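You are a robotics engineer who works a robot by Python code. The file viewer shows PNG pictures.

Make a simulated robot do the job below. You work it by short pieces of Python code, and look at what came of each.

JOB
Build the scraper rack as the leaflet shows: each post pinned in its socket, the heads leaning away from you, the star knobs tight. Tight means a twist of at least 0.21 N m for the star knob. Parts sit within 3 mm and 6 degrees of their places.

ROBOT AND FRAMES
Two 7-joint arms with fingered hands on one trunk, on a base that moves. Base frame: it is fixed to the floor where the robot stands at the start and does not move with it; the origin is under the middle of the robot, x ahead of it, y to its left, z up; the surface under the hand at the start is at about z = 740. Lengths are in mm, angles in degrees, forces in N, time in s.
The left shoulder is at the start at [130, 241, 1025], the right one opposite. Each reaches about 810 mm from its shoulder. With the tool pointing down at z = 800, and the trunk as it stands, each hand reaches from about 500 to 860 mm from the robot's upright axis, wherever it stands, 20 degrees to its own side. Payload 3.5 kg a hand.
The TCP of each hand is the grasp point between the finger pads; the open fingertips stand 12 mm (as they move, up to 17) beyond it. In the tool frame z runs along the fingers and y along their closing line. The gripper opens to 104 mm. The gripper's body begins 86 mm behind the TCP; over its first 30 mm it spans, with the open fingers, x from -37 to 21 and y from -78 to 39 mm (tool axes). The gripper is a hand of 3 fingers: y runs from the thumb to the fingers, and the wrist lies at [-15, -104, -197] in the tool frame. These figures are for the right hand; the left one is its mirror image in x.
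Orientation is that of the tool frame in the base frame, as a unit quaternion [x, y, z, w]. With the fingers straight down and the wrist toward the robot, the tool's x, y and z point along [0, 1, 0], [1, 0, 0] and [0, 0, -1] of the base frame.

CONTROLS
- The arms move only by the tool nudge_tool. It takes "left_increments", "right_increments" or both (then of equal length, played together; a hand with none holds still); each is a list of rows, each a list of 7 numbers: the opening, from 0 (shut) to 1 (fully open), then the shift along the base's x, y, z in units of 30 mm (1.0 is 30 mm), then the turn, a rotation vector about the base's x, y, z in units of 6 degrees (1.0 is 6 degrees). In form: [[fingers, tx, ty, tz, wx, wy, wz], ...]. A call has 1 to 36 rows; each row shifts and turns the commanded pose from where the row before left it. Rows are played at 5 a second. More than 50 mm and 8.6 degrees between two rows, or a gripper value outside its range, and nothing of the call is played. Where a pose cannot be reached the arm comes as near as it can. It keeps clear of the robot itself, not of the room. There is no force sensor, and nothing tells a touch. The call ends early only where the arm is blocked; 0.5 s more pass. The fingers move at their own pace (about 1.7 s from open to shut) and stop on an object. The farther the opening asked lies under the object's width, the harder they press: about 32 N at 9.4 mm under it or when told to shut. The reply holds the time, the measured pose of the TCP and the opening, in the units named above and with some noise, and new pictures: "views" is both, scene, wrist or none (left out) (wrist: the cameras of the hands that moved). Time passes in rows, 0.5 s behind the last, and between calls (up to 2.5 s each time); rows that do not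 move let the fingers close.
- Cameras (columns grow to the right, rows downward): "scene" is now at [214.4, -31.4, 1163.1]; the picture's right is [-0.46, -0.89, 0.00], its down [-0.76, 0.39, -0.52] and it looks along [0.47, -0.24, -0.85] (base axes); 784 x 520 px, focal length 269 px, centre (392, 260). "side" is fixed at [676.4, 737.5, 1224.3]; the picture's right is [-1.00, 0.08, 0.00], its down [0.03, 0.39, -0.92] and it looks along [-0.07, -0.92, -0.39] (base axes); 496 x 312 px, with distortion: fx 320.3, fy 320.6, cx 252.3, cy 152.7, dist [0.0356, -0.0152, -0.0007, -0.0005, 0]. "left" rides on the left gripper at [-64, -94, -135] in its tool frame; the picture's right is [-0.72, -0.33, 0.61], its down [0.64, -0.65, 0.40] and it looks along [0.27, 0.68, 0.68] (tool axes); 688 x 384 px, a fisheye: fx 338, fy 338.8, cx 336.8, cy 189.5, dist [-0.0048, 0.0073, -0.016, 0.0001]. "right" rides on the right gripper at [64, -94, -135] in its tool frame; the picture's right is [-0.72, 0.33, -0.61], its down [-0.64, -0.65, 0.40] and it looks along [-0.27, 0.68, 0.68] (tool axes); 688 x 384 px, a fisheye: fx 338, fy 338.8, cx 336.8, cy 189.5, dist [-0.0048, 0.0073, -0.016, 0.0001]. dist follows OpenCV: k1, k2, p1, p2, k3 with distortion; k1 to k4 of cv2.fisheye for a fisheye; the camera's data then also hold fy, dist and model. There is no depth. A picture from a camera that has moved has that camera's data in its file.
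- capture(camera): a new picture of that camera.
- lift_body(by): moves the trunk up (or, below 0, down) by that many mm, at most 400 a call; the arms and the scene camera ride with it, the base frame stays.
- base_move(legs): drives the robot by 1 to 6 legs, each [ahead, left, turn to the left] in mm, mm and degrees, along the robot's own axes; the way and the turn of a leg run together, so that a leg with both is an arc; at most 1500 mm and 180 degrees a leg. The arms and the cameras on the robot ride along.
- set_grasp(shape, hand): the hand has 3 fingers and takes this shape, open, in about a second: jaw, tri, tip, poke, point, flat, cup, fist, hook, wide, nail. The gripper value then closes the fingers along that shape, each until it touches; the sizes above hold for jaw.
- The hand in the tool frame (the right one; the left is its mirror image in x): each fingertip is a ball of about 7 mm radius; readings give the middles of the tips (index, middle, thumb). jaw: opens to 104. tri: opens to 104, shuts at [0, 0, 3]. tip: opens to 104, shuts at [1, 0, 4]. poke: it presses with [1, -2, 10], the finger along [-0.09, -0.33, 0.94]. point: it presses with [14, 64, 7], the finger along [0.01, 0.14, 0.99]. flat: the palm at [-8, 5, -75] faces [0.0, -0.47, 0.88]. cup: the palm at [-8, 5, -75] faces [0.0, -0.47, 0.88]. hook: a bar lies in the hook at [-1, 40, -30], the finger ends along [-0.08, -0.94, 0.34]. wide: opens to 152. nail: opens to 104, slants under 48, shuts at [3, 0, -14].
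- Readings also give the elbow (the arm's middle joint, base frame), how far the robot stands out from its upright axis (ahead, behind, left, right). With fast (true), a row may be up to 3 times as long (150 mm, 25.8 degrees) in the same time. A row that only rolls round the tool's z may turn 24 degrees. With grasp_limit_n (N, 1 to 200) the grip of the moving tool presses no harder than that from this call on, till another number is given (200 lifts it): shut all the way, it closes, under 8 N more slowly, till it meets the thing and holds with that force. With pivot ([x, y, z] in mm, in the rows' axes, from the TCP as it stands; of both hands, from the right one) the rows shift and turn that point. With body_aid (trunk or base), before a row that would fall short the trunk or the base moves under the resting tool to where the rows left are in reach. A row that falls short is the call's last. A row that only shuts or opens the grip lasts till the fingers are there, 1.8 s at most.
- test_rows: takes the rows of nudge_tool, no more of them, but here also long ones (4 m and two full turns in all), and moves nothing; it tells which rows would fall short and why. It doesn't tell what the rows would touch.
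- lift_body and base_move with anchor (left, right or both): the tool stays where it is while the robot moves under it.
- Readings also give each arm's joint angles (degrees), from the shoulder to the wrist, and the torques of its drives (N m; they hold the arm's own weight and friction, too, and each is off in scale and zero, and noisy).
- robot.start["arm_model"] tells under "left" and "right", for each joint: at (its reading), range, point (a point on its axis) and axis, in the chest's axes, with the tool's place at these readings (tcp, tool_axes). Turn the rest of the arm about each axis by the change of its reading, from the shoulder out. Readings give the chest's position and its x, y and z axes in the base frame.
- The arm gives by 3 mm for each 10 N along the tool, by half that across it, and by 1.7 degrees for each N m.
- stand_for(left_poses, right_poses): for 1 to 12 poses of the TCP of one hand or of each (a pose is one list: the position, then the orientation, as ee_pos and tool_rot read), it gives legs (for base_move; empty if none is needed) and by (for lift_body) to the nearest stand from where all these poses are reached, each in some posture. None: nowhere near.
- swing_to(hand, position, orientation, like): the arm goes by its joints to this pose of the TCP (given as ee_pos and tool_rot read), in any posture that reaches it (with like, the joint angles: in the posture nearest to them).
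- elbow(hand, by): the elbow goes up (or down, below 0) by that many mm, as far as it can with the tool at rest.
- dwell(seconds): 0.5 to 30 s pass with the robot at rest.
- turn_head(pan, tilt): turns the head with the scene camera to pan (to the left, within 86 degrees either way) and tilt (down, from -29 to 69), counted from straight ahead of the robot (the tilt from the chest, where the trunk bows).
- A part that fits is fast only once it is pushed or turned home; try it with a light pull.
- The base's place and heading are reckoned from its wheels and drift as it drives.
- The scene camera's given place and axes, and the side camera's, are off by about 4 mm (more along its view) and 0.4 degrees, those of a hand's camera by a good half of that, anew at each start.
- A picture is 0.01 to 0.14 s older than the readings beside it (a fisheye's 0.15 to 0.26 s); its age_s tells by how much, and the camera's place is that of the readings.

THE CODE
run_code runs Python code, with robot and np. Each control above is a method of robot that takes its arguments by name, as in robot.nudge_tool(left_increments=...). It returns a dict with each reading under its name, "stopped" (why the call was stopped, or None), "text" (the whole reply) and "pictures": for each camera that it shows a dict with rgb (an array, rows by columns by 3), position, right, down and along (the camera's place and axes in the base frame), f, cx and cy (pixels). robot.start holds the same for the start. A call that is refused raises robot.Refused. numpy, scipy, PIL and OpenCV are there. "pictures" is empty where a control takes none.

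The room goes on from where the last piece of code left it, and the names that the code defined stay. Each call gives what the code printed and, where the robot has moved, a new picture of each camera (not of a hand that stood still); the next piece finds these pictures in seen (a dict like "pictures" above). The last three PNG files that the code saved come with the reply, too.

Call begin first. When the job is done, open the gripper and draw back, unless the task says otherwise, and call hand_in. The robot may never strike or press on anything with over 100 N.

Request:
begin()

```text
The code runs in /workdir/runs/start0.
time_s: 0.0
left_ee_pos: [472.7, -25.6, 1179.3]
left_tool_rot: [0.707, 0.708, 0.0, -0.001]
left_gripper_width: 104.0
left_shape: jaw
left_fingertips: [[-5.7, 58.0, 3.5], [10.4, 58.5, 4.0], [-0.3, -59.2, 1.5]]
left_joint angles: [146.7, 1.8, -64.5, 75.9, 85.2, -115.2, 73.4]
left_joint torques: [9.52, 2.56, 3.81, -1.52, -0.52, 0.17, 0.08]
left_elbow: [355.2, 223.6, 1225.1]
right_ee_pos: [374.9, -431.2, 989.0]
right_tool_rot: [0.707, 0.707, -0.001, 0.0]
right_gripper_width: 104.1
right_shape: jaw
right_fingertips: [[6.1, 57.8, 3.2], [-10.4, 59.1, 4.1], [0.4, -60.3, 1.5]]
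right_joint angles: [7.0, 73.4, 65.5, 130.1, 91.9, -109.6, 26.3]
right_joint torques: [3.53, 10.52, 3.25, -1.18, -0.23, 0.51, 0.08]
right_elbow: [129.9, -537.1, 960.9]
trunk travel left (down, up): [-125.0, 629.0]
robot x, y, heading: [-0.3, 2.7, 0.0]
stands out: [548.0, 240.0, 305.0, 603.0]
chest position: [110.7, -0.5, 1030.4]
chest axes: [[0.9513, 0.0, -0.3083], [0.0, 1.0, 0.0], [0.3083, 0.0, 0.9513]]
head pan, tilt: [-27.1, 58.4]
at 0 s; pictures: scene, right, left, side
```

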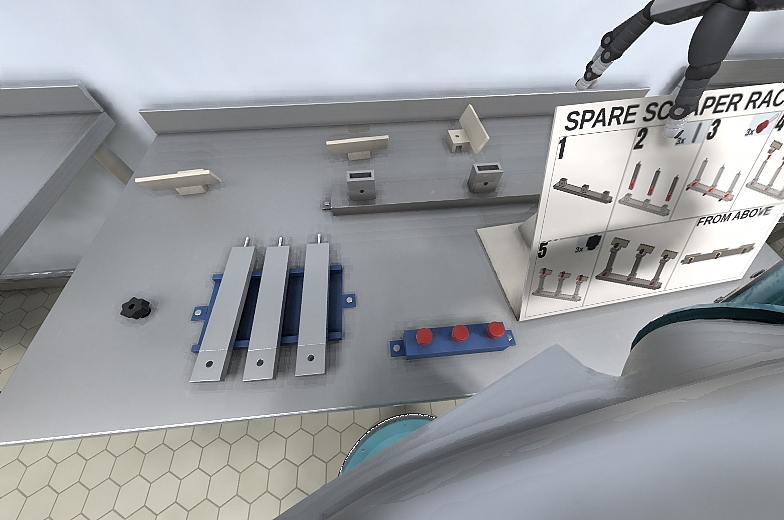

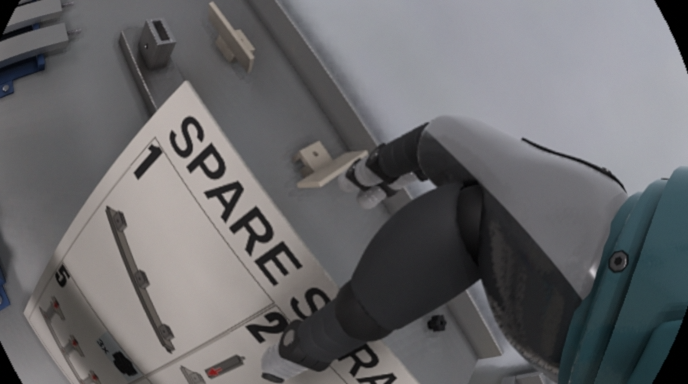

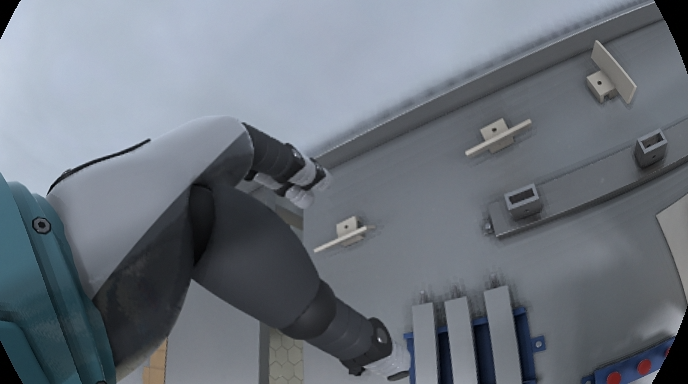

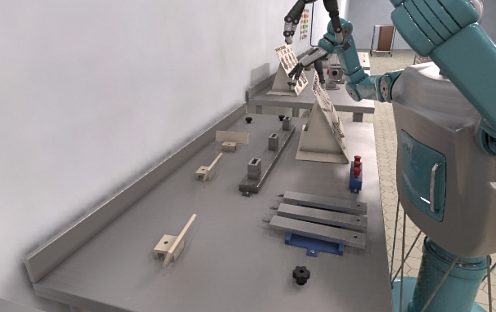

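```python
from PIL import Image
import cv2, json
print(robot.start.keys())
print({k:(v if k!='rgb' else v.shape) for k,v in robot.start['pictures']['scene'].items()})
print({k:(v if k!='rgb' else v.shape) for k,v in robot.start['pictures']['left'].items()})
print({k:(v if k!='rgb' else v.shape) for k,v in robot.start['pictures']['side'].items()})
print(robot.start['arm_model'])
def crop(p,box,s,name):
    im=Image.fromarray(p['rgb'] if isinstance(p,dict) else p).crop(box)
    im=im.resize((int(im.width*s),int(im.height*s)),Image.LANCZOS); im.save(name)
P=robot.start['pictures']
crop(P['scene'],(500,80,784,330),4,'a.png')
crop(P['scene'],(100,80,540,400),3,'b.png')
```

```text
dict_keys(['stopped', 'text', 'time_s', 'left_ee_pos', 'left_tool_rot', 'left_gripper_width', 'left_shape', 'left_fingertips', 'left_joint angles', 'left_joint torques', 'left_elbow', 'right_ee_pos', 'right_tool_rot', 'right_gripper_width', 'right_shape', 'right_fingertips', 'right_joint angles', 'right_joint torques', 'right_elbow', 'trunk travel left (down, up)', 'robot x, y, heading', 'stands out', 'chest position', 'chest axes', 'head pan, tilt', 'pictures', 'arm_model'])
{'position': array([ 214.4,  -31.4, 1163.1]), 'right': array([-0.4557, -0.8901,  0.    ]), 'down': array([-0.7585,  0.3883, -0.5234]), 'along': array([ 0.4659, -0.2385, -0.8521]), 'f': 268.7, 'cx': 392.0, 'cy': 260.0, 'age_s': 0.037, 'rgb': (520, 784, 3)}
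{'position': array([ 378.6,  -90.8, 1313.9]), 'right': array([-0.3259, -0.7197, -0.613 ]), 'down': array([-0.6536,  0.64  , -0.4038]), 'along': array([ 0.683 ,  0.2691, -0.679 ]), 'f': 338.0, 'cx': 336.8, 'cy': 189.5, 'fy': 338.8, 'dist': array([-0.0048,  0.0073, -0.016 ,  0.0001]), 'model': 'fisheye', 'age_s': 0.174, 'rgb': (384, 688, 3)}
{'position': array([ 676.4,  737.5, 1224.3]), 'right': array([-0.997 ,  0.0778,  0.    ]), 'down': array([ 0.0303,  0.3879, -0.9212]), 'along': array([-0.0717, -0.9184, -0.3891]), 'f': 320.3, 'cx': 252.3, 'cy': 152.7, 'fy': 320.6, 'dist': array([ 0.0356, -0.0152, -0.0007, -0.0005,  0.    ]), 'model': 'radial', 'age_s': 0.082, 'rgb': (312, 496, 3)}
{'left': {'at': [146.7, 1.79, -64.55, 75.9, 85.22, -115.17, 73.44], 'range': [[-66.0, 170.0], [-23.0, 147.0], [-147.0, 147.0], [2.0, 144.0], [-164.0, 164.0], [-115.0, 115.0], [-172.0, 172.0]], 'point': [[20.0, 173.5, 0.0], [20.0, 240.5, 0.0], [69.7, 243.3, 75.6], [175.6, 224.0, 259.4], [175.5, 153.9, 321.4], [137.8, -10.4, 407.6], [182.8, -10.3, 376.0]], 'axis': [[0.0, -1.0, 0.0], [-0.8358, 0.0, 0.549], [-0.5487, -0.0313, -0.8354], [0.7621, -0.4295, -0.4845], [0.1996, 0.8677, -0.4553], [-0.5503, -0.2852, -0.7847], [-0.8187, -0.0005, 0.5743]], 'slides': [False, False, False, False, False, False, False], 'tcp': [297.9, -25.4, 252.2], 'tool_axes': [[-0.0005, 1.0, 0.0002], [0.9513, 0.0004, 0.3082], [0.3082, 0.0003, -0.9513]]}, 'right': {'at': [7.04, 73.35, 65.5, 130.14, 91.89, -109.6, 26.31], 'range': [[-66.0, 170.0], [-23.0, 147.0], [-147.0, 147.0], [2.0, 144.0], [-164.0, 164.0], [-115.0, 115.0], [-172.0, 172.0]], 'point': [[20.0, -173.5, 0.0], [20.0, -240.5, 0.0], [23.2, -327.2, -25.7], [39.3, -537.0, -59.4], [64.5, -525.6, 30.0], [104.3, -446.4, 197.3], [149.3, -446.4, 165.7]], 'axis': [[0.0,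 -1.0, 0.0], [-0.9925, 0.0, -0.1225], [0.0351, -0.9581, -0.2844], [-0.9518, -0.1188, 0.2828], [0.2103, 0.4183, 0.8836], [0.2546, -0.8961, 0.3636], [0.8187, -0.0004, -0.5743]], 'slides': [False, False, False, False, False, False, False], 'tcp': [264.5, -431.4, 41.8], 'tool_axes': [[0.0, 1.0, -0.0008], [0.9513, 0.0003, 0.3082], [0.3082, -0.0008, -0.9513]]}}
at 0 s; pictures: a.png, b.png
```

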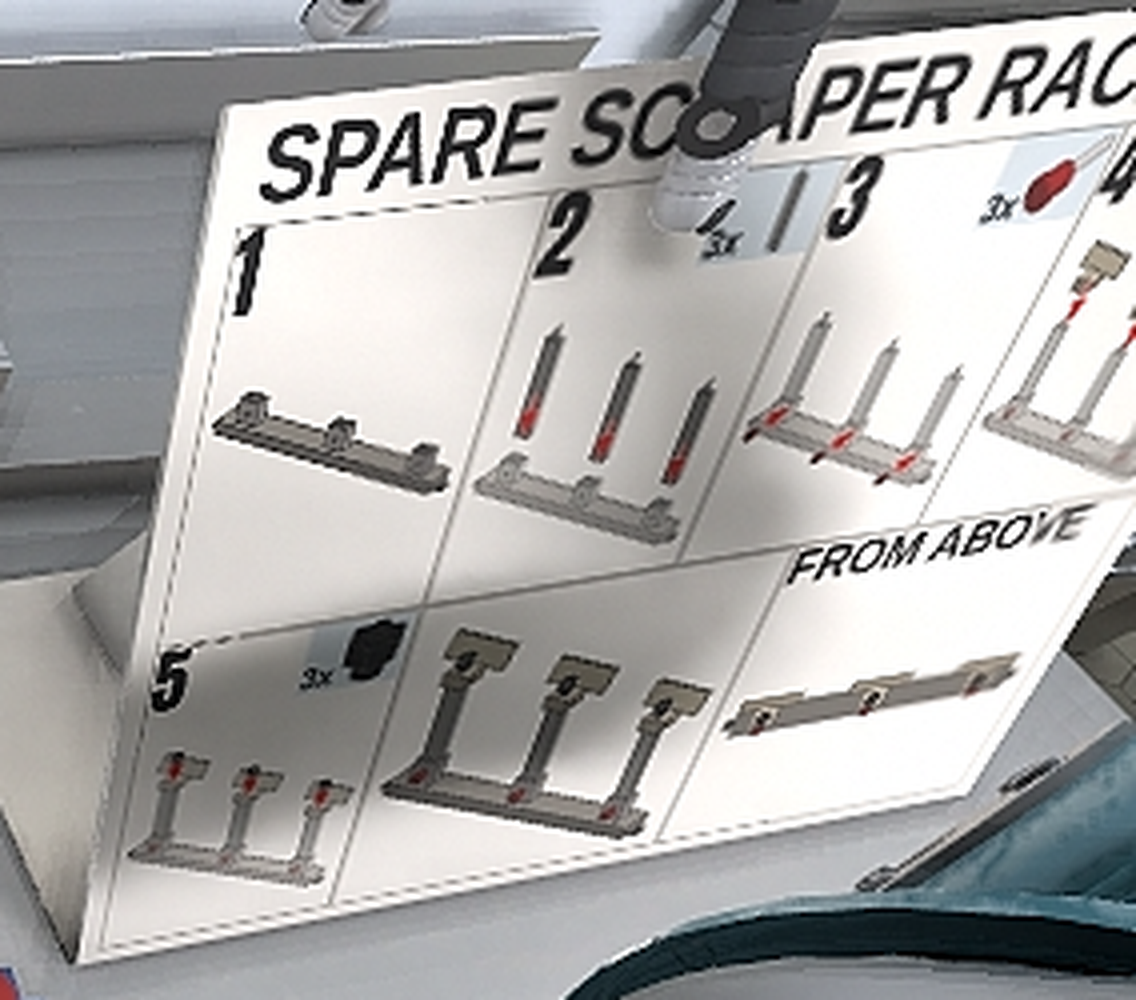

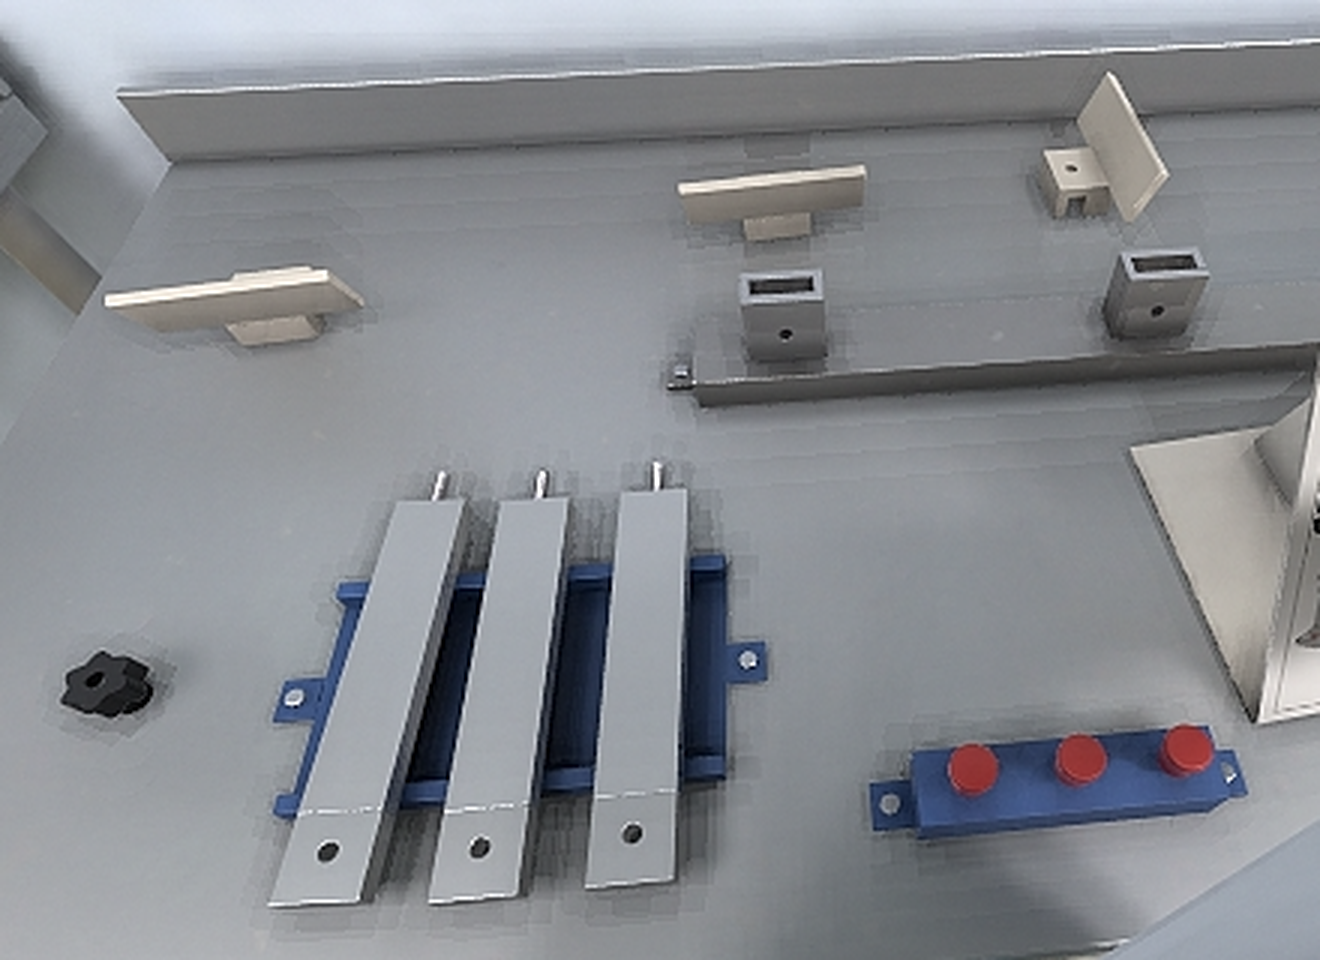

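```python
import time
from scipy.spatial.transform import Rotation as Rot
np.set_printoptions(precision=2,suppress=True,linewidth=160)
def camR(p): return np.stack([p['right'],p['down'],p['along']],1)
def ray(p,u,v):
    fx=p['f'];fy=p.get('fy',fx)
    x=(u-p['cx'])/fx;y=(v-p['cy'])/fy
    m=p.get('model')
    if m=='fisheye':
        k=p['dist'];td=np.hypot(x,y);t=td
        for i in range(20):
            t=td/(1+k[0]*t**2+k[1]*t**4+k[2]*t**6+k[3]*t**8)
        d=np.array([x/td*np.sin(t),y/td*np.sin(t),np.cos(t)]) if td>1e-9 else np.array([0,0,1.])
    elif m=='radial':
        K=np.array([[fx,0,p['cx']],[0,fy,p['cy']],[0,0,1]])
        q=cv2.undistortPoints(np.array([[[u,v]]],float),K,np.array(p['dist']))[0,0]
        d=np.array([q[0],q[1],1.])
    else: d=np.array([x,y,1.])
    d=camR(p)@d
    return d/np.linalg.norm(d)
def proj(p,X):
    X=np.atleast_2d(np.array(X,float))
    c=(X-p['position'])@camR(p)
    fx=p['f'];fy=p.get('fy',fx);m=p.get('model')
    if m=='fisheye':
        r=np.hypot(c[:,0],c[:,1]);t=np.arctan2(r,c[:,2]);k=p['dist']
        td=t*(1+k[0]*t**2+k[1]*t**4+k[2]*t**6+k[3]*t**8)
        x=c[:,0]/r*td;y=c[:,1]/r*td
    elif m=='radial':
        x=c[:,0]/c[:,2];y=c[:,1]/c[:,2];k=p['dist'];r2=x*x+y*y
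        g=1+k[0]*r2+k[1]*r2**2+k[4]*r2**3
        x,y=x*g+2*k[2]*x*y+k[3]*(r2+2*x*x), y*g+k[2]*(r2+2*y*y)+2*k[3]*x*y
    else:
        x=c[:,0]/c[:,2];y=c[:,1]/c[:,2]
    return np.stack([x*fx+p['cx'],y*fy+p['cy']],1)
def onz(p,u,v,z):
    d=ray(p,u,v);o=p['position'];return o+d*(z-o[2])/d[2]
def tri(obs):
    A=np.zeros((3,3));b=np.zeros(3)
    for p,u,v in obs:
        d=ray(p,u,v);M=np.eye(3)-np.outer(d,d);A+=M;b+=M@p['position']
    X=np.linalg.solve(A,b)
    return X,[float(np.round(np.linalg.norm(np.cross(X-p['position'],ray(p,u,v))),1)) for p,u,v in obs]
P0=robot.start['pictures']
s=P0['scene']
for n,(u,v,z) in dict(edgeL=(0,444,740),edgeR=(470,397,740),backL=(157,134,740),backR=(540,115,740),knob=(135,307,755),sock1=(360,175,800),sock2=(487,167,800),pin1=(424,336,790),pin2=(460,333,790),pin3=(496,329,790),post1=(208,362,770),post3=(311,357,770),post3t=(318,243,770),head1=(185,185,760),head2=(358,150,760),head3=(458,140,765),leafBL=(520,320,740),leafBR=(742,278,740)).items():
    print(n,onz(s,u,v,z))
r=robot.turn_head(pan=-60,tilt=45)
print(r['text'])
A1=r['pictures']['scene']
```

```text
edgeL [428.06 432.05 740.  ]
edgeR [ 194.32 -144.42  740.  ]
backL [1065.34  218.19  740.  ]
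backR [ 678.02 -728.31  740.  ]
knob [547.   263.01 755.  ]
sock1 [ 616.42 -166.44  800.  ]
sock2 [ 521.42 -403.51  800.  ]
pin1 [ 287.93 -118.95  790.  ]
pin2 [ 268.63 -165.84  790.  ]
pin3 [ 250.23 -214.19  790.  ]
post1 [397.72 162.54 770.  ]
post3 [338.8   32.79 770.  ]
post3t [521.3  -40.01 770.  ]
head1 [801.73 162.06 760.  ]
head2 [ 741.52 -211.41  760.  ]
head3 [ 660.37 -437.35  765.  ]
leafBL [ 249.09 -282.83  740.  ]
leafBR [ 129.27 -685.68  740.  ]
time_s: 1.4
left_ee_pos: [472.7, -25.6, 1179.3]
left_tool_rot: [0.707, 0.708, 0.0, -0.001]
left_gripper_width: 104.0
left_shape: jaw
left_fingertips: [[-5.7, 58.0, 3.5], [10.4, 58.5, 4.0], [-0.3, -59.2, 1.5]]
left_joint angles: [146.7, 1.8, -64.5, 75.9, 85.2, -115.2, 73.4]
left_joint torques: [9.76, 2.65, 3.48, -1.71, -0.5, 0.19, 0.02]
left_elbow: [355.2, 223.6, 1225.1]
right_ee_pos: [374.9, -431.2, 989.0]
right_tool_rot: [0.707, 0.707, -0.001, 0.0]
right_gripper_width: 104.1
right_shape: jaw
right_fingertips: [[6.1, 57.8, 3.2], [-10.4, 59.1, 4.1], [0.4, -60.3, 1.5]]
right_joint angles: [7.0, 73.4, 65.5, 130.1, 91.9, -109.6, 26.3]
right_joint torques: [2.99, 10.38, 3.44, -1.08, -0.23, 0.55, 0.09]
right_elbow: [129.9, -537.1, 960.9]
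trunk travel left (down, up): [-125.0, 629.0]
robot x, y, heading: [-0.3, 2.7, 0.0]
stands out: [548.0, 240.0, 304.0, 603.0]
chest position: [110.7, -0.5, 1030.4]
chest axes: [[0.9513, 0.0, -0.3083], [0.0, 1.0, 0.0], [0.3083, 0.0, 0.9513]]
head pan, tilt: [-59.9, 45.1]
at 1 s; pictures: scene, side
```

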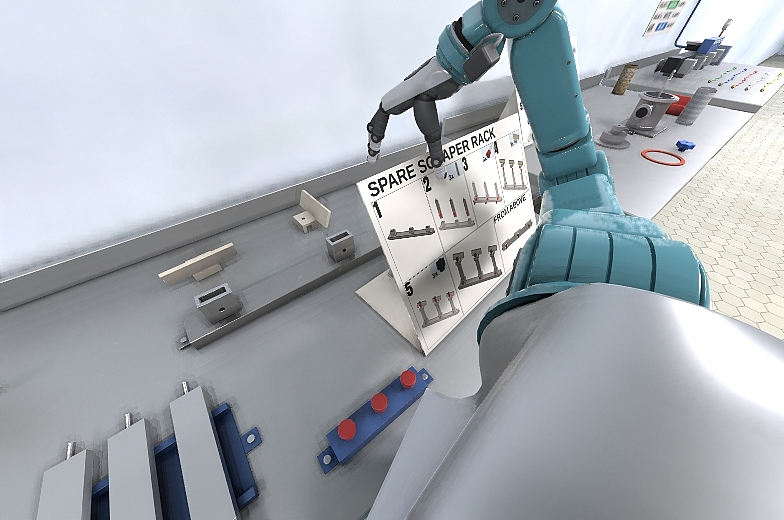

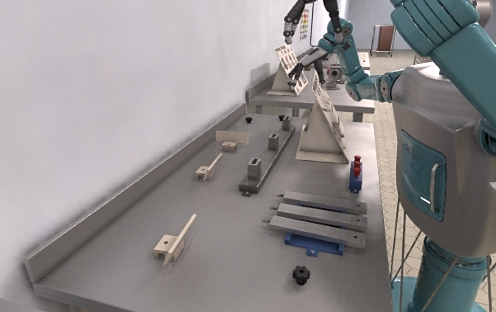

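```python
def cropg(p,box,s,name,step=20,marks=None):
    from PIL import ImageDraw
    rgb=p['rgb'] if isinstance(p,dict) else p
    im=Image.fromarray(rgb).crop(box)
    im=im.resize((int(im.width*s),int(im.height*s)),Image.BICUBIC)
    d=ImageDraw.Draw(im)
    if step:
        for x in range((box[0]+step-1)//step*step,box[2],step):
            X=(x-box[0]+.5)*s; d.line([(X,0),(X,8)],fill=(255,255,0)); d.text((X+2,8),str(x),fill=(255,0,255))
        for y in range((box[1]+step-1)//step*step,box[3],step):
            Y=(y-box[1]+.5)*s; d.line([(0,Y),(8,Y)],fill=(255,255,0)); d.text((10,Y-5),str(y),fill=(255,0,255))
    if marks is not None:
        for (u,v) in marks:
            X=(u-box[0]+.5)*s;Y=(v-box[1]+.5)*s
            d.line([(X-4,Y),(X+4,Y)],fill=(0,255,0));d.line([(X,Y-4),(X,Y+4)],fill=(0,255,0))
    im.save(name)
cropg(P0['side'],(130,40,400,300),4.5,'a.png')
cropg(P0['left'],(290,20,688,384),3,'b.png')
cropg(P0['right'],(0,0,500,384),2.5,'c.png')
```

```text
at 1 s; pictures: a.png, b.png, c.png
```

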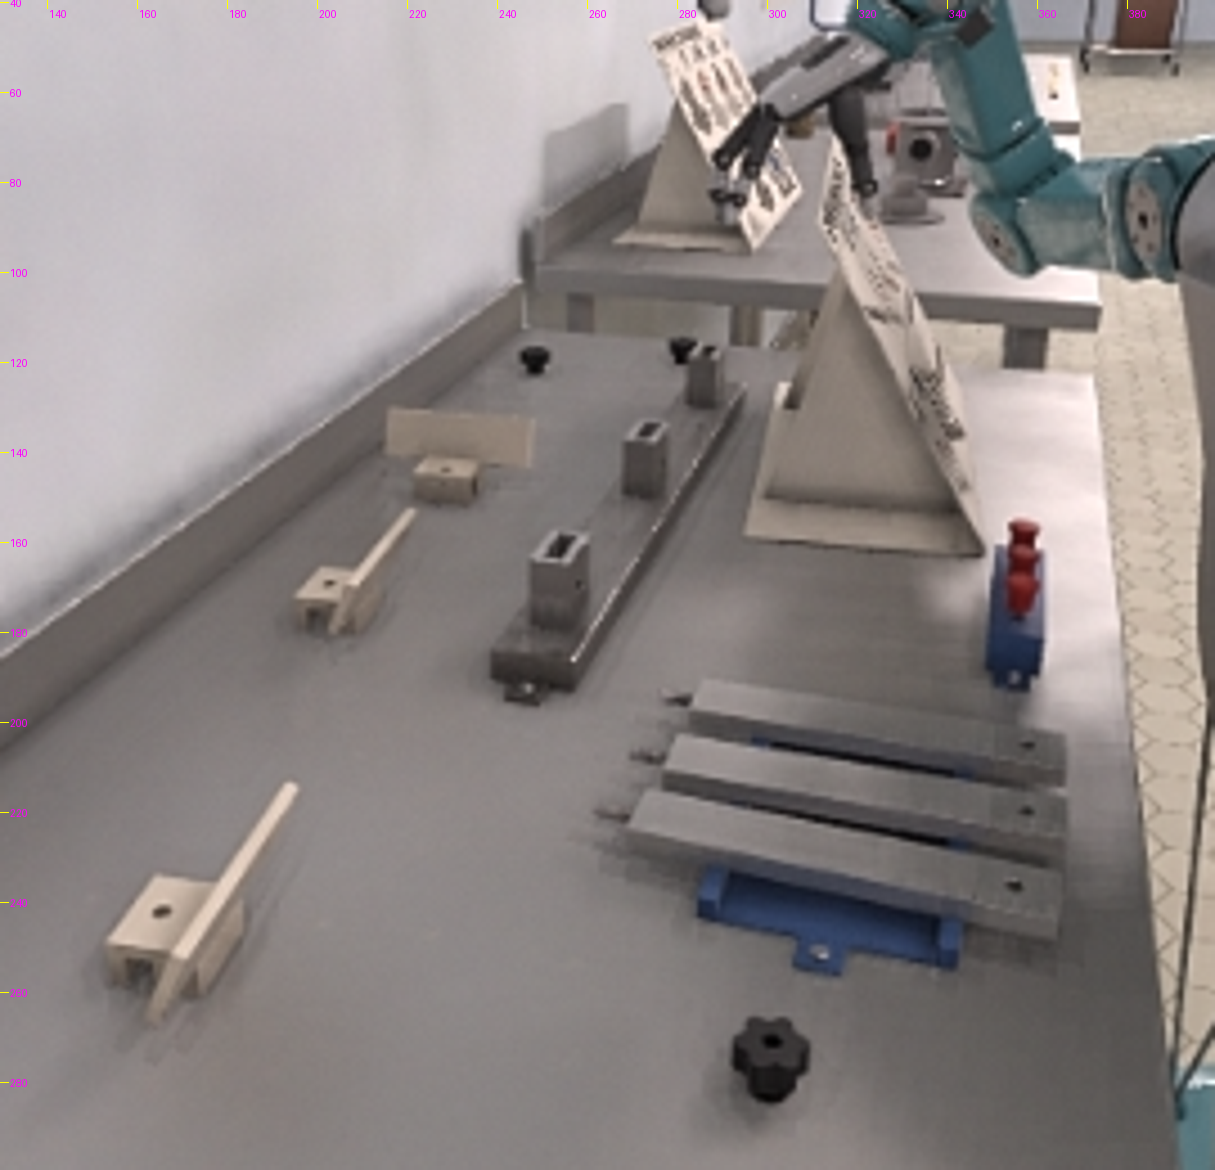

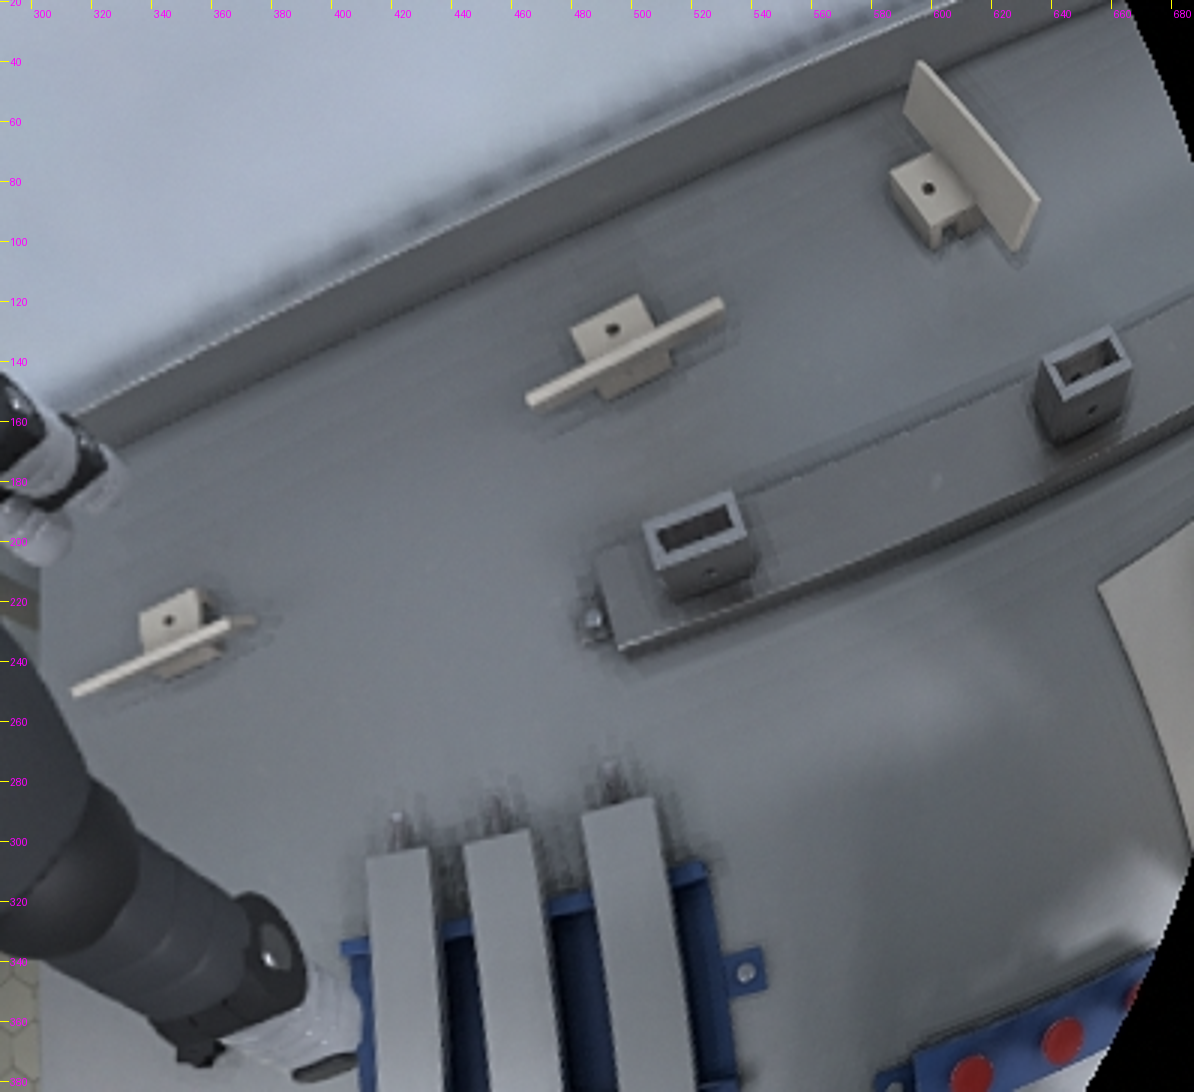

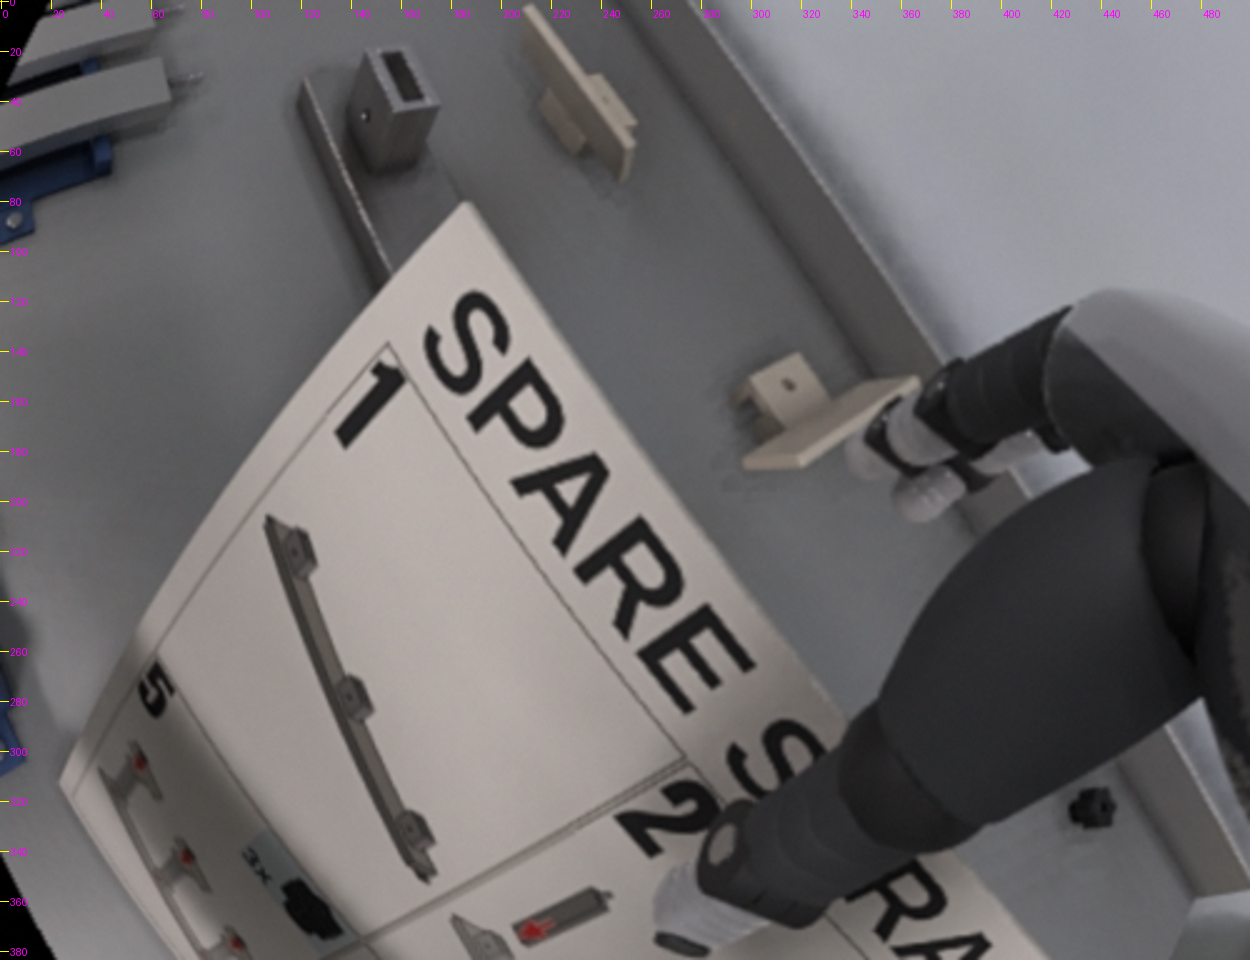

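```python
S,L,Rr,D=P0['scene'],P0['left'],P0['right'],P0['side']
pts=dict(
s1=[(S,360.3,175.5),(L,521,195.3),(Rr,161,30),(D,253.5,160.5)],
s2=[(S,488,167),(L,651.5,140),(D,273.5,134.5)],
s1hole=[(S,361.7,191),(L,526.7,210.5),(Rr,145.7,46)],
s2hole=[(S,485.5,183.5),(L,653.5,156)],
lTL=[(S,555.5,106),(Rr,186.5,80)],
lBL=[(S,519.5,320.5),(Rr,24,312),(D,348,162)],
lfoot=[(S,476.5,229.5),(L,655.5,215.5),(D,295.5,158)],
h3=[(S,456.7,136),(L,599,82.3),(Rr,315,153.3),(D,228.7,143.7)],
h2=[(L,494,129.3),(D,202.5,169),(Rr,241.5,39.5)],
h1=[(L,345.7,226.3),(D,165.5,242)],
k1=[(S,131,306),(D,301,271)],
k2=[(Rr,436,322),(D,248,119)],
p3hole=[(S,310.3,357.3),(D,358,205)],
p1hole=[(S,209,363.7),(D,355,236.3)],
p3top=[(S,318,243.5),(L,495.5,288),(D,285,193),(Rr,66,31.5)],
bolt=[(S,349,299.7),(L,538,343.7),(Rr,5,88)],
pin1=[(S,424,336),(L,613.5,378),(D,356.3,168.7)],
pin2=[(S,460,333),(L,644,366),(D,356.7,162)],
)
X={}
for k,o in pts.items():
    X[k],e=tri(o);print(k,X[k],e)
d=X['s2']-X['s1'];th=np.degrees(np.arctan2(d[1],d[0]))+90;print(th,np.linalg.norm(d))
Rt=Rot.from_euler('z',th,degrees=True).as_matrix()
for k in X: print(k,X[k]@Rt)
print('s3',onz(D,287,117,X['s1'][2])@Rt,'k3',onz(D,281.3,116.5,765)@Rt)
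print('edge',onz(S,0,444,740)@Rt,onz(S,470,397,740)@Rt,onz(S,157,134,740)@Rt,onz(S,540,115,740)@Rt,onz(D,372,123,740)@Rt,onz(D,246,113,740)@Rt, onz(S,742,278,740)@Rt)
```

```text
s1 [ 600.98 -163.24  813.99] [2.0, 1.2, 2.0, 2.5]
s2 [ 507.53 -389.89  817.02] [1.5, 0.6, 1.4]
s1hole [ 586.46 -157.23  785.92] [1.9, 1.5, 2.0]
s2hole [ 495.51 -387.22  784.84] [1.3, 1.3]
lTL [ 393.09 -320.41 1003.13] [1.3, 1.3]
lBL [ 248.7  -279.8   744.97] [1.1, 3.5, 3.9]
lfoot [ 431.78 -331.21  743.77] [1.9, 0.9, 1.3]
h3 [ 677.89 -450.    761.88] [3.0, 1.7, 1.7, 1.1]
h2 [ 766.02 -223.84  764.22] [0.7, 0.2, 0.5]
h1 [823.44 145.93 766.79] [1.2, 1.2]
k1 [542.71 259.03 767.7 ] [1.3, 1.3]
k2 [ 575.75 -812.74  750.41] [2.3, 2.3]
p3hole [340.74  33.85 766.82] [1.0, 1.0]
p1hole [397.36 162.11 767.49] [1.6, 1.6]
p3top [522.79 -42.04 765.93] [2.4, 1.1, 1.4, 2.3]
bolt [406.61 -49.15 741.86] [1.1, 1.4, 2.3]
pin1 [ 288.88 -119.    796.57] [2.6, 0.3, 2.4]
pin2 [ 269.82 -164.76  797.46] [2.7, 0.1, 2.6]
-22.406179200372364 245.17317807534263
s1 [617.83  78.16 813.99]
s2 [ 617.83 -167.    817.02]
s1hole [602.12  78.18 785.92]
s2hole [ 605.7  -169.11  784.84]
lTL [ 485.54 -146.39 1003.13]
lBL [ 336.58 -163.88  744.97]
lfoot [ 525.43 -141.62  743.77]
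h3 [ 798.24 -157.63  761.88]
h2 [793.51  85.04 764.22]
h1 [705.65 448.78 766.79]
k1 [403.01 446.34 767.7 ]
k2 [ 842.08 -531.92  750.41]
p3hole [302.12 161.17 766.82]
p1hole [305.57 301.34 767.49]
p3top [499.35 160.4  765.93]
bolt [394.65 109.55 741.86]
pin1 [312.43   0.09 796.57]
pin2 [312.25 -49.47 797.46]
s3 [ 622.11 -421.62  813.99] k3 [ 684.4  -583.98  765.  ]
edge [231.06 562.59 740.  ] [234.7  -59.45 740.  ] [901.74 607.8  740.  ] [ 904.44 -414.88  740.  ] [ 250.07 -692.12  740.  ] [ 902.76 -673.04  740.  ] [ 380.88 -584.64  740.  ]
at 1 s; pictures: none, as the robot has not moved
```

```python
AM=robot.start['arm_model']
def rv(a,ang): return Rot.from_rotvec(np.array(a,float)/np.linalg.norm(a)*np.radians(ang)).as_matrix()
def fk_chest(h,q):
    m=AM[h];R=np.eye(3);t=np.zeros(3);Ps=[];As=[];Ts=[]
    for i in range(7):
        a=np.array(m['axis'][i]);p=np.array(m['point'][i])
        Ps.append(R@p+t);As.append(R@a)
        Ri=rv(a,q[i]-m['at'][i]);ti=p-Ri@p
        t=R@ti+t;R=R@Ri;Ts.append((R,t))
    return R@np.array(m['tcp'])+t, R@np.array(m['tool_axes']).T, np.array(Ps),np.array(As),Ts
ST=dict(robot.start)
def upd(r):
    for k,v in r.items():
        if k not in('pictures','text'): ST[k]=v
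    return r
def chest(): return np.array(ST['chest position']),np.array(ST['chest axes']).T
def fk(h,q=None,ch=None):
    if q is None:q=ST[h+'_joint angles']
    c,C=ch if ch is not None else chest()
    p,R,Ps,As,Ts=fk_chest(h,q)
    return C@p+c,C@R,Ps@C.T+c,As@C.T
def pose(h): return np.array(ST[h+'_ee_pos'],float),Rot.from_quat(ST[h+'_tool_rot']).as_matrix()
for h in('left','right'):
    p,R,Ps,As=fk(h);print(p,R,Ps,sep='\n'); 
    print('in tool',(Ps-p)@R,As@R,sep='\n')
print(type(ST['chest axes']),ST['chest axes'])
rows=[[1,0,0,1,0,0,0]]*5
t=robot.test_rows(right_increments=rows);print(t)
```

```text
[ 471.76  -25.77 1178.7 ]
[[ 0.  1.  0.]
 [ 1. -0.  0.]
 [ 0.  0. -1.]]
[[ 129.73  173.   1024.23]
 [ 129.73  240.   1024.23]
 [ 200.31  242.82 1080.83]
 [ 357.71  223.56 1223.05]
 [ 376.7   153.5  1282.12]
 [ 367.34  -10.72 1375.87]
 [ 400.41  -10.64 1331.94]]
in tool
[[ 198.69 -342.06  154.5 ]
 [ 265.69 -342.07  154.52]
 [ 268.53 -271.48   97.93]
 [ 249.34 -114.07  -44.28]
 [ 179.3   -95.07 -103.37]
 [  15.11 -104.4  -197.17]
 [  15.18  -71.33 -153.24]]
[[-1.    0.   -0.  ]
 [ 0.   -0.63 -0.78]
 [-0.03 -0.78  0.63]
 [-0.43  0.58  0.7 ]
 [ 0.87  0.05  0.5 ]
 [-0.29 -0.77  0.58]
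 [ 0.   -0.6  -0.8 ]]
[ 375.24 -431.98  988.64]
[[-0.  1. -0.]
 [ 1.  0. -0.]
 [-0. -0. -1.]]
[[ 129.73 -174.   1024.23]
 [ 129.73 -241.   1024.23]
 [ 124.84 -327.72  998.88]
 [ 129.78 -537.55  962.03]
 [ 181.38 -526.14 1039.26]
 [ 270.95 -446.92 1186.05]
 [ 303.98 -446.93 1142.09]]
in tool
[[ 258.01 -245.45  -35.64]
 [ 191.01 -245.48  -35.57]
 [ 104.32 -250.37  -10.11]
 [-105.48 -245.47   26.96]
 [ -94.16 -193.94  -50.33]
 [ -15.12 -104.48 -197.29]
 [ -15.1   -71.41 -153.36]]
[[-1.   -0.    0.  ]
 [ 0.   -0.98 -0.19]
 [-0.96 -0.05  0.28]
 [-0.12 -0.82 -0.56]
 [ 0.42  0.47 -0.78]
 [-0.9   0.35 -0.27]
 [ 0.    0.6   0.8 ]]
<class 'list'> [[0.9513, 0.0, -0.3083], [0.0, 1.0, 0.0], [0.3083, 0.0, 0.9513]]
{'stopped': None, 'text': 'every row is in reach\nright fingertips at the last pose, as now bent (base frame): [[433.0, -425.0, 1136.0], [434.0, -442.0, 1135.0], [315.0, -431.0, 1137.0]]', 'every row is in reach': '', 'right fingertips at the last pose, as now bent (base frame)': [[433.0, -425.0, 1136.0], [434.0, -442.0, 1135.0], [315.0, -431.0, 1137.0]], 'pictures': {}}
at 1 s; pictures: scene, side
```

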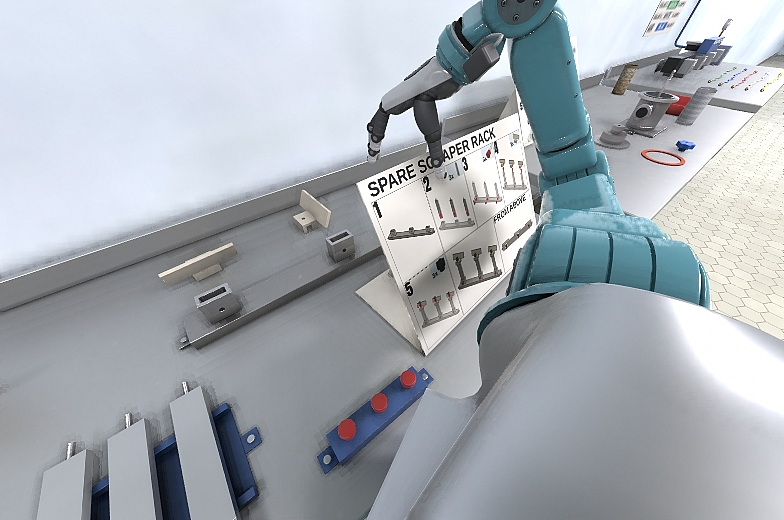

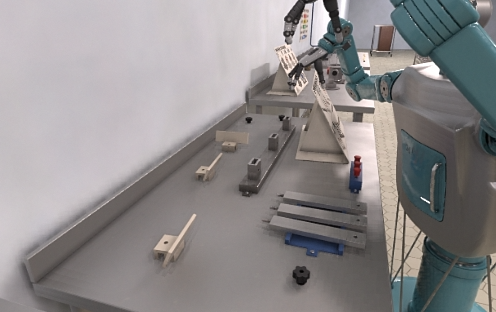

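```python
def brief(r):
    s=f"t={r.get('time_s')} stop={r.get('stopped')}"
    for h in('left','right'):
        s+=f"\n {h}: p={r[h+'_ee_pos']} q={r[h+'_tool_rot']} w={r[h+'_gripper_width']} j={r[h+'_joint angles']} el={r[h+'_elbow']}"
    s+=f"\n base={r['robot x, y, heading']} chest={r['chest position']} {r['chest axes'][0]} trunk={r['trunk travel left (down, up)']} out={r['stands out']}"
    print(s)
r=upd(robot.nudge_tool(right_increments=[[1,0,0,.5,0,0,0]]*8,views='none'));brief(r)
r=upd(robot.lift_body(by=200));brief(r)
r=upd(robot.turn_head(pan=-40,tilt=55))
```

```text
t=3.4 stop=None
 left: p=[472.7, -25.6, 1179.2] q=[0.707, 0.708, 0.0, -0.001] w=104.0 j=[146.7, 1.8, -64.6, 75.9, 85.2, -115.2, 73.4] el=[355.2, 223.6, 1225.1]
 right: p=[375.5, -431.0, 1109.5] q=[0.707, 0.707, -0.001, 0.0] w=104.1 j=[12.9, 94.6, 67.4, 110.9, 102.9, -112.1, 27.3] el=[145.6, -539.3, 1072.7]
 base=[-0.3, 2.7, 0.0] chest=[110.7, -0.5, 1030.4] [0.9513, 0.0, -0.3083] trunk=[-125.0, 629.0] out=[548.0, 240.0, 304.0, 602.0]
t=6.4 stop=None
 left: p=[472.9, -25.3, 1377.7] q=[0.706, 0.708, -0.001, -0.001] w=104.0 j=[127.3, -4.1, -57.7, 61.3, 67.3, -115.1, 58.6] el=[307.7, 197.1, 1394.4]
 right: p=[375.2, -432.1, 1307.5] q=[0.707, 0.707, -0.001, 0.002] w=104.1 j=[17.7, 107.7, 30.8, 103.3, 106.3, -90.3, 21.6] el=[64.1, -519.1, 1334.9]
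 base=[-0.2, 2.7, 0.0] chest=[39.4, 0.9, 1229.8] [0.9941, 0.0, -0.1088] trunk=[-325.0, 429.0] out=[548.0, 240.0, 301.0, 593.0]
at 8 s; pictures: scene, right, left, side
```

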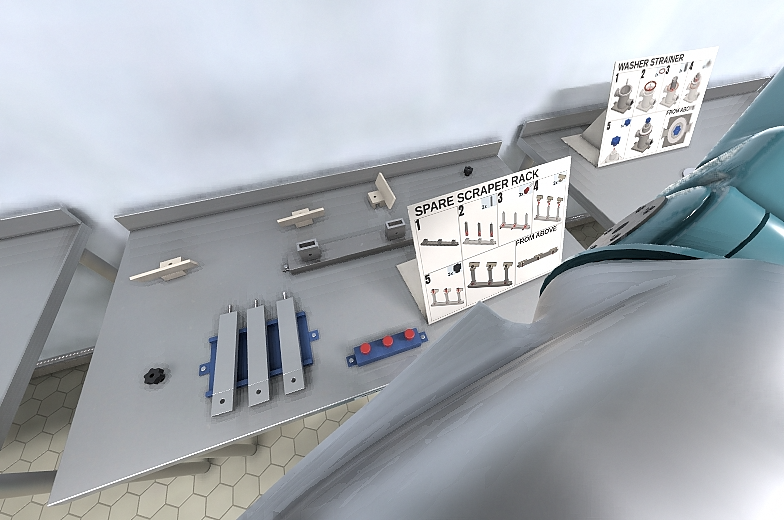

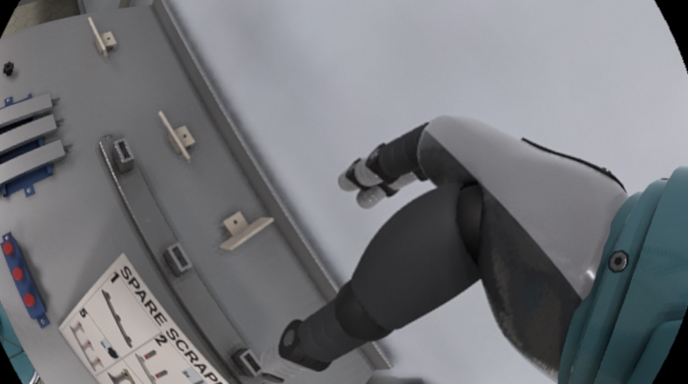

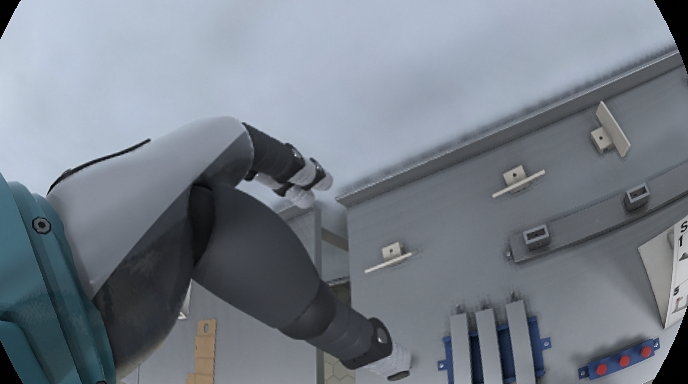

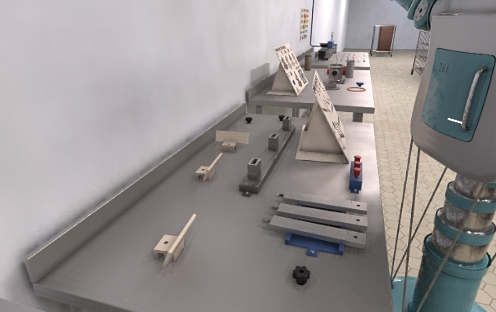

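```python
r=upd(robot.base_move(legs=[[0,0,-22.4],[-200,-300,0]]));brief(r)
r=upd(robot.turn_head(pan=0,tilt=45));B1=r['pictures']['scene']
```

```text
t=11.6 stop=None
 left: p=[118.9, -410.2, 1379.0] q=[0.833, 0.553, 0.0, 0.0] w=104.0 j=[127.4, -4.1, -57.6, 61.2, 67.3, -115.1, 58.5] el=[52.9, -140.4, 1394.9]
 right: p=[-128.0, -745.5, 1309.6] q=[0.834, 0.552, 0.0, 0.001] w=104.1 j=[17.7, 107.7, 30.9, 103.3, 106.3, -90.3, 21.6] el=[-455.1, -710.2, 1334.1]
 base=[-307.7, -201.8, -23.3] chest=[-269.4, -216.7, 1230.2] [0.915, -0.3884, -0.1089] trunk=[-324.0, 430.0] out=[548.0, 240.0, 301.0, 592.0]
at 13 s; pictures: scene, right, left, side
```

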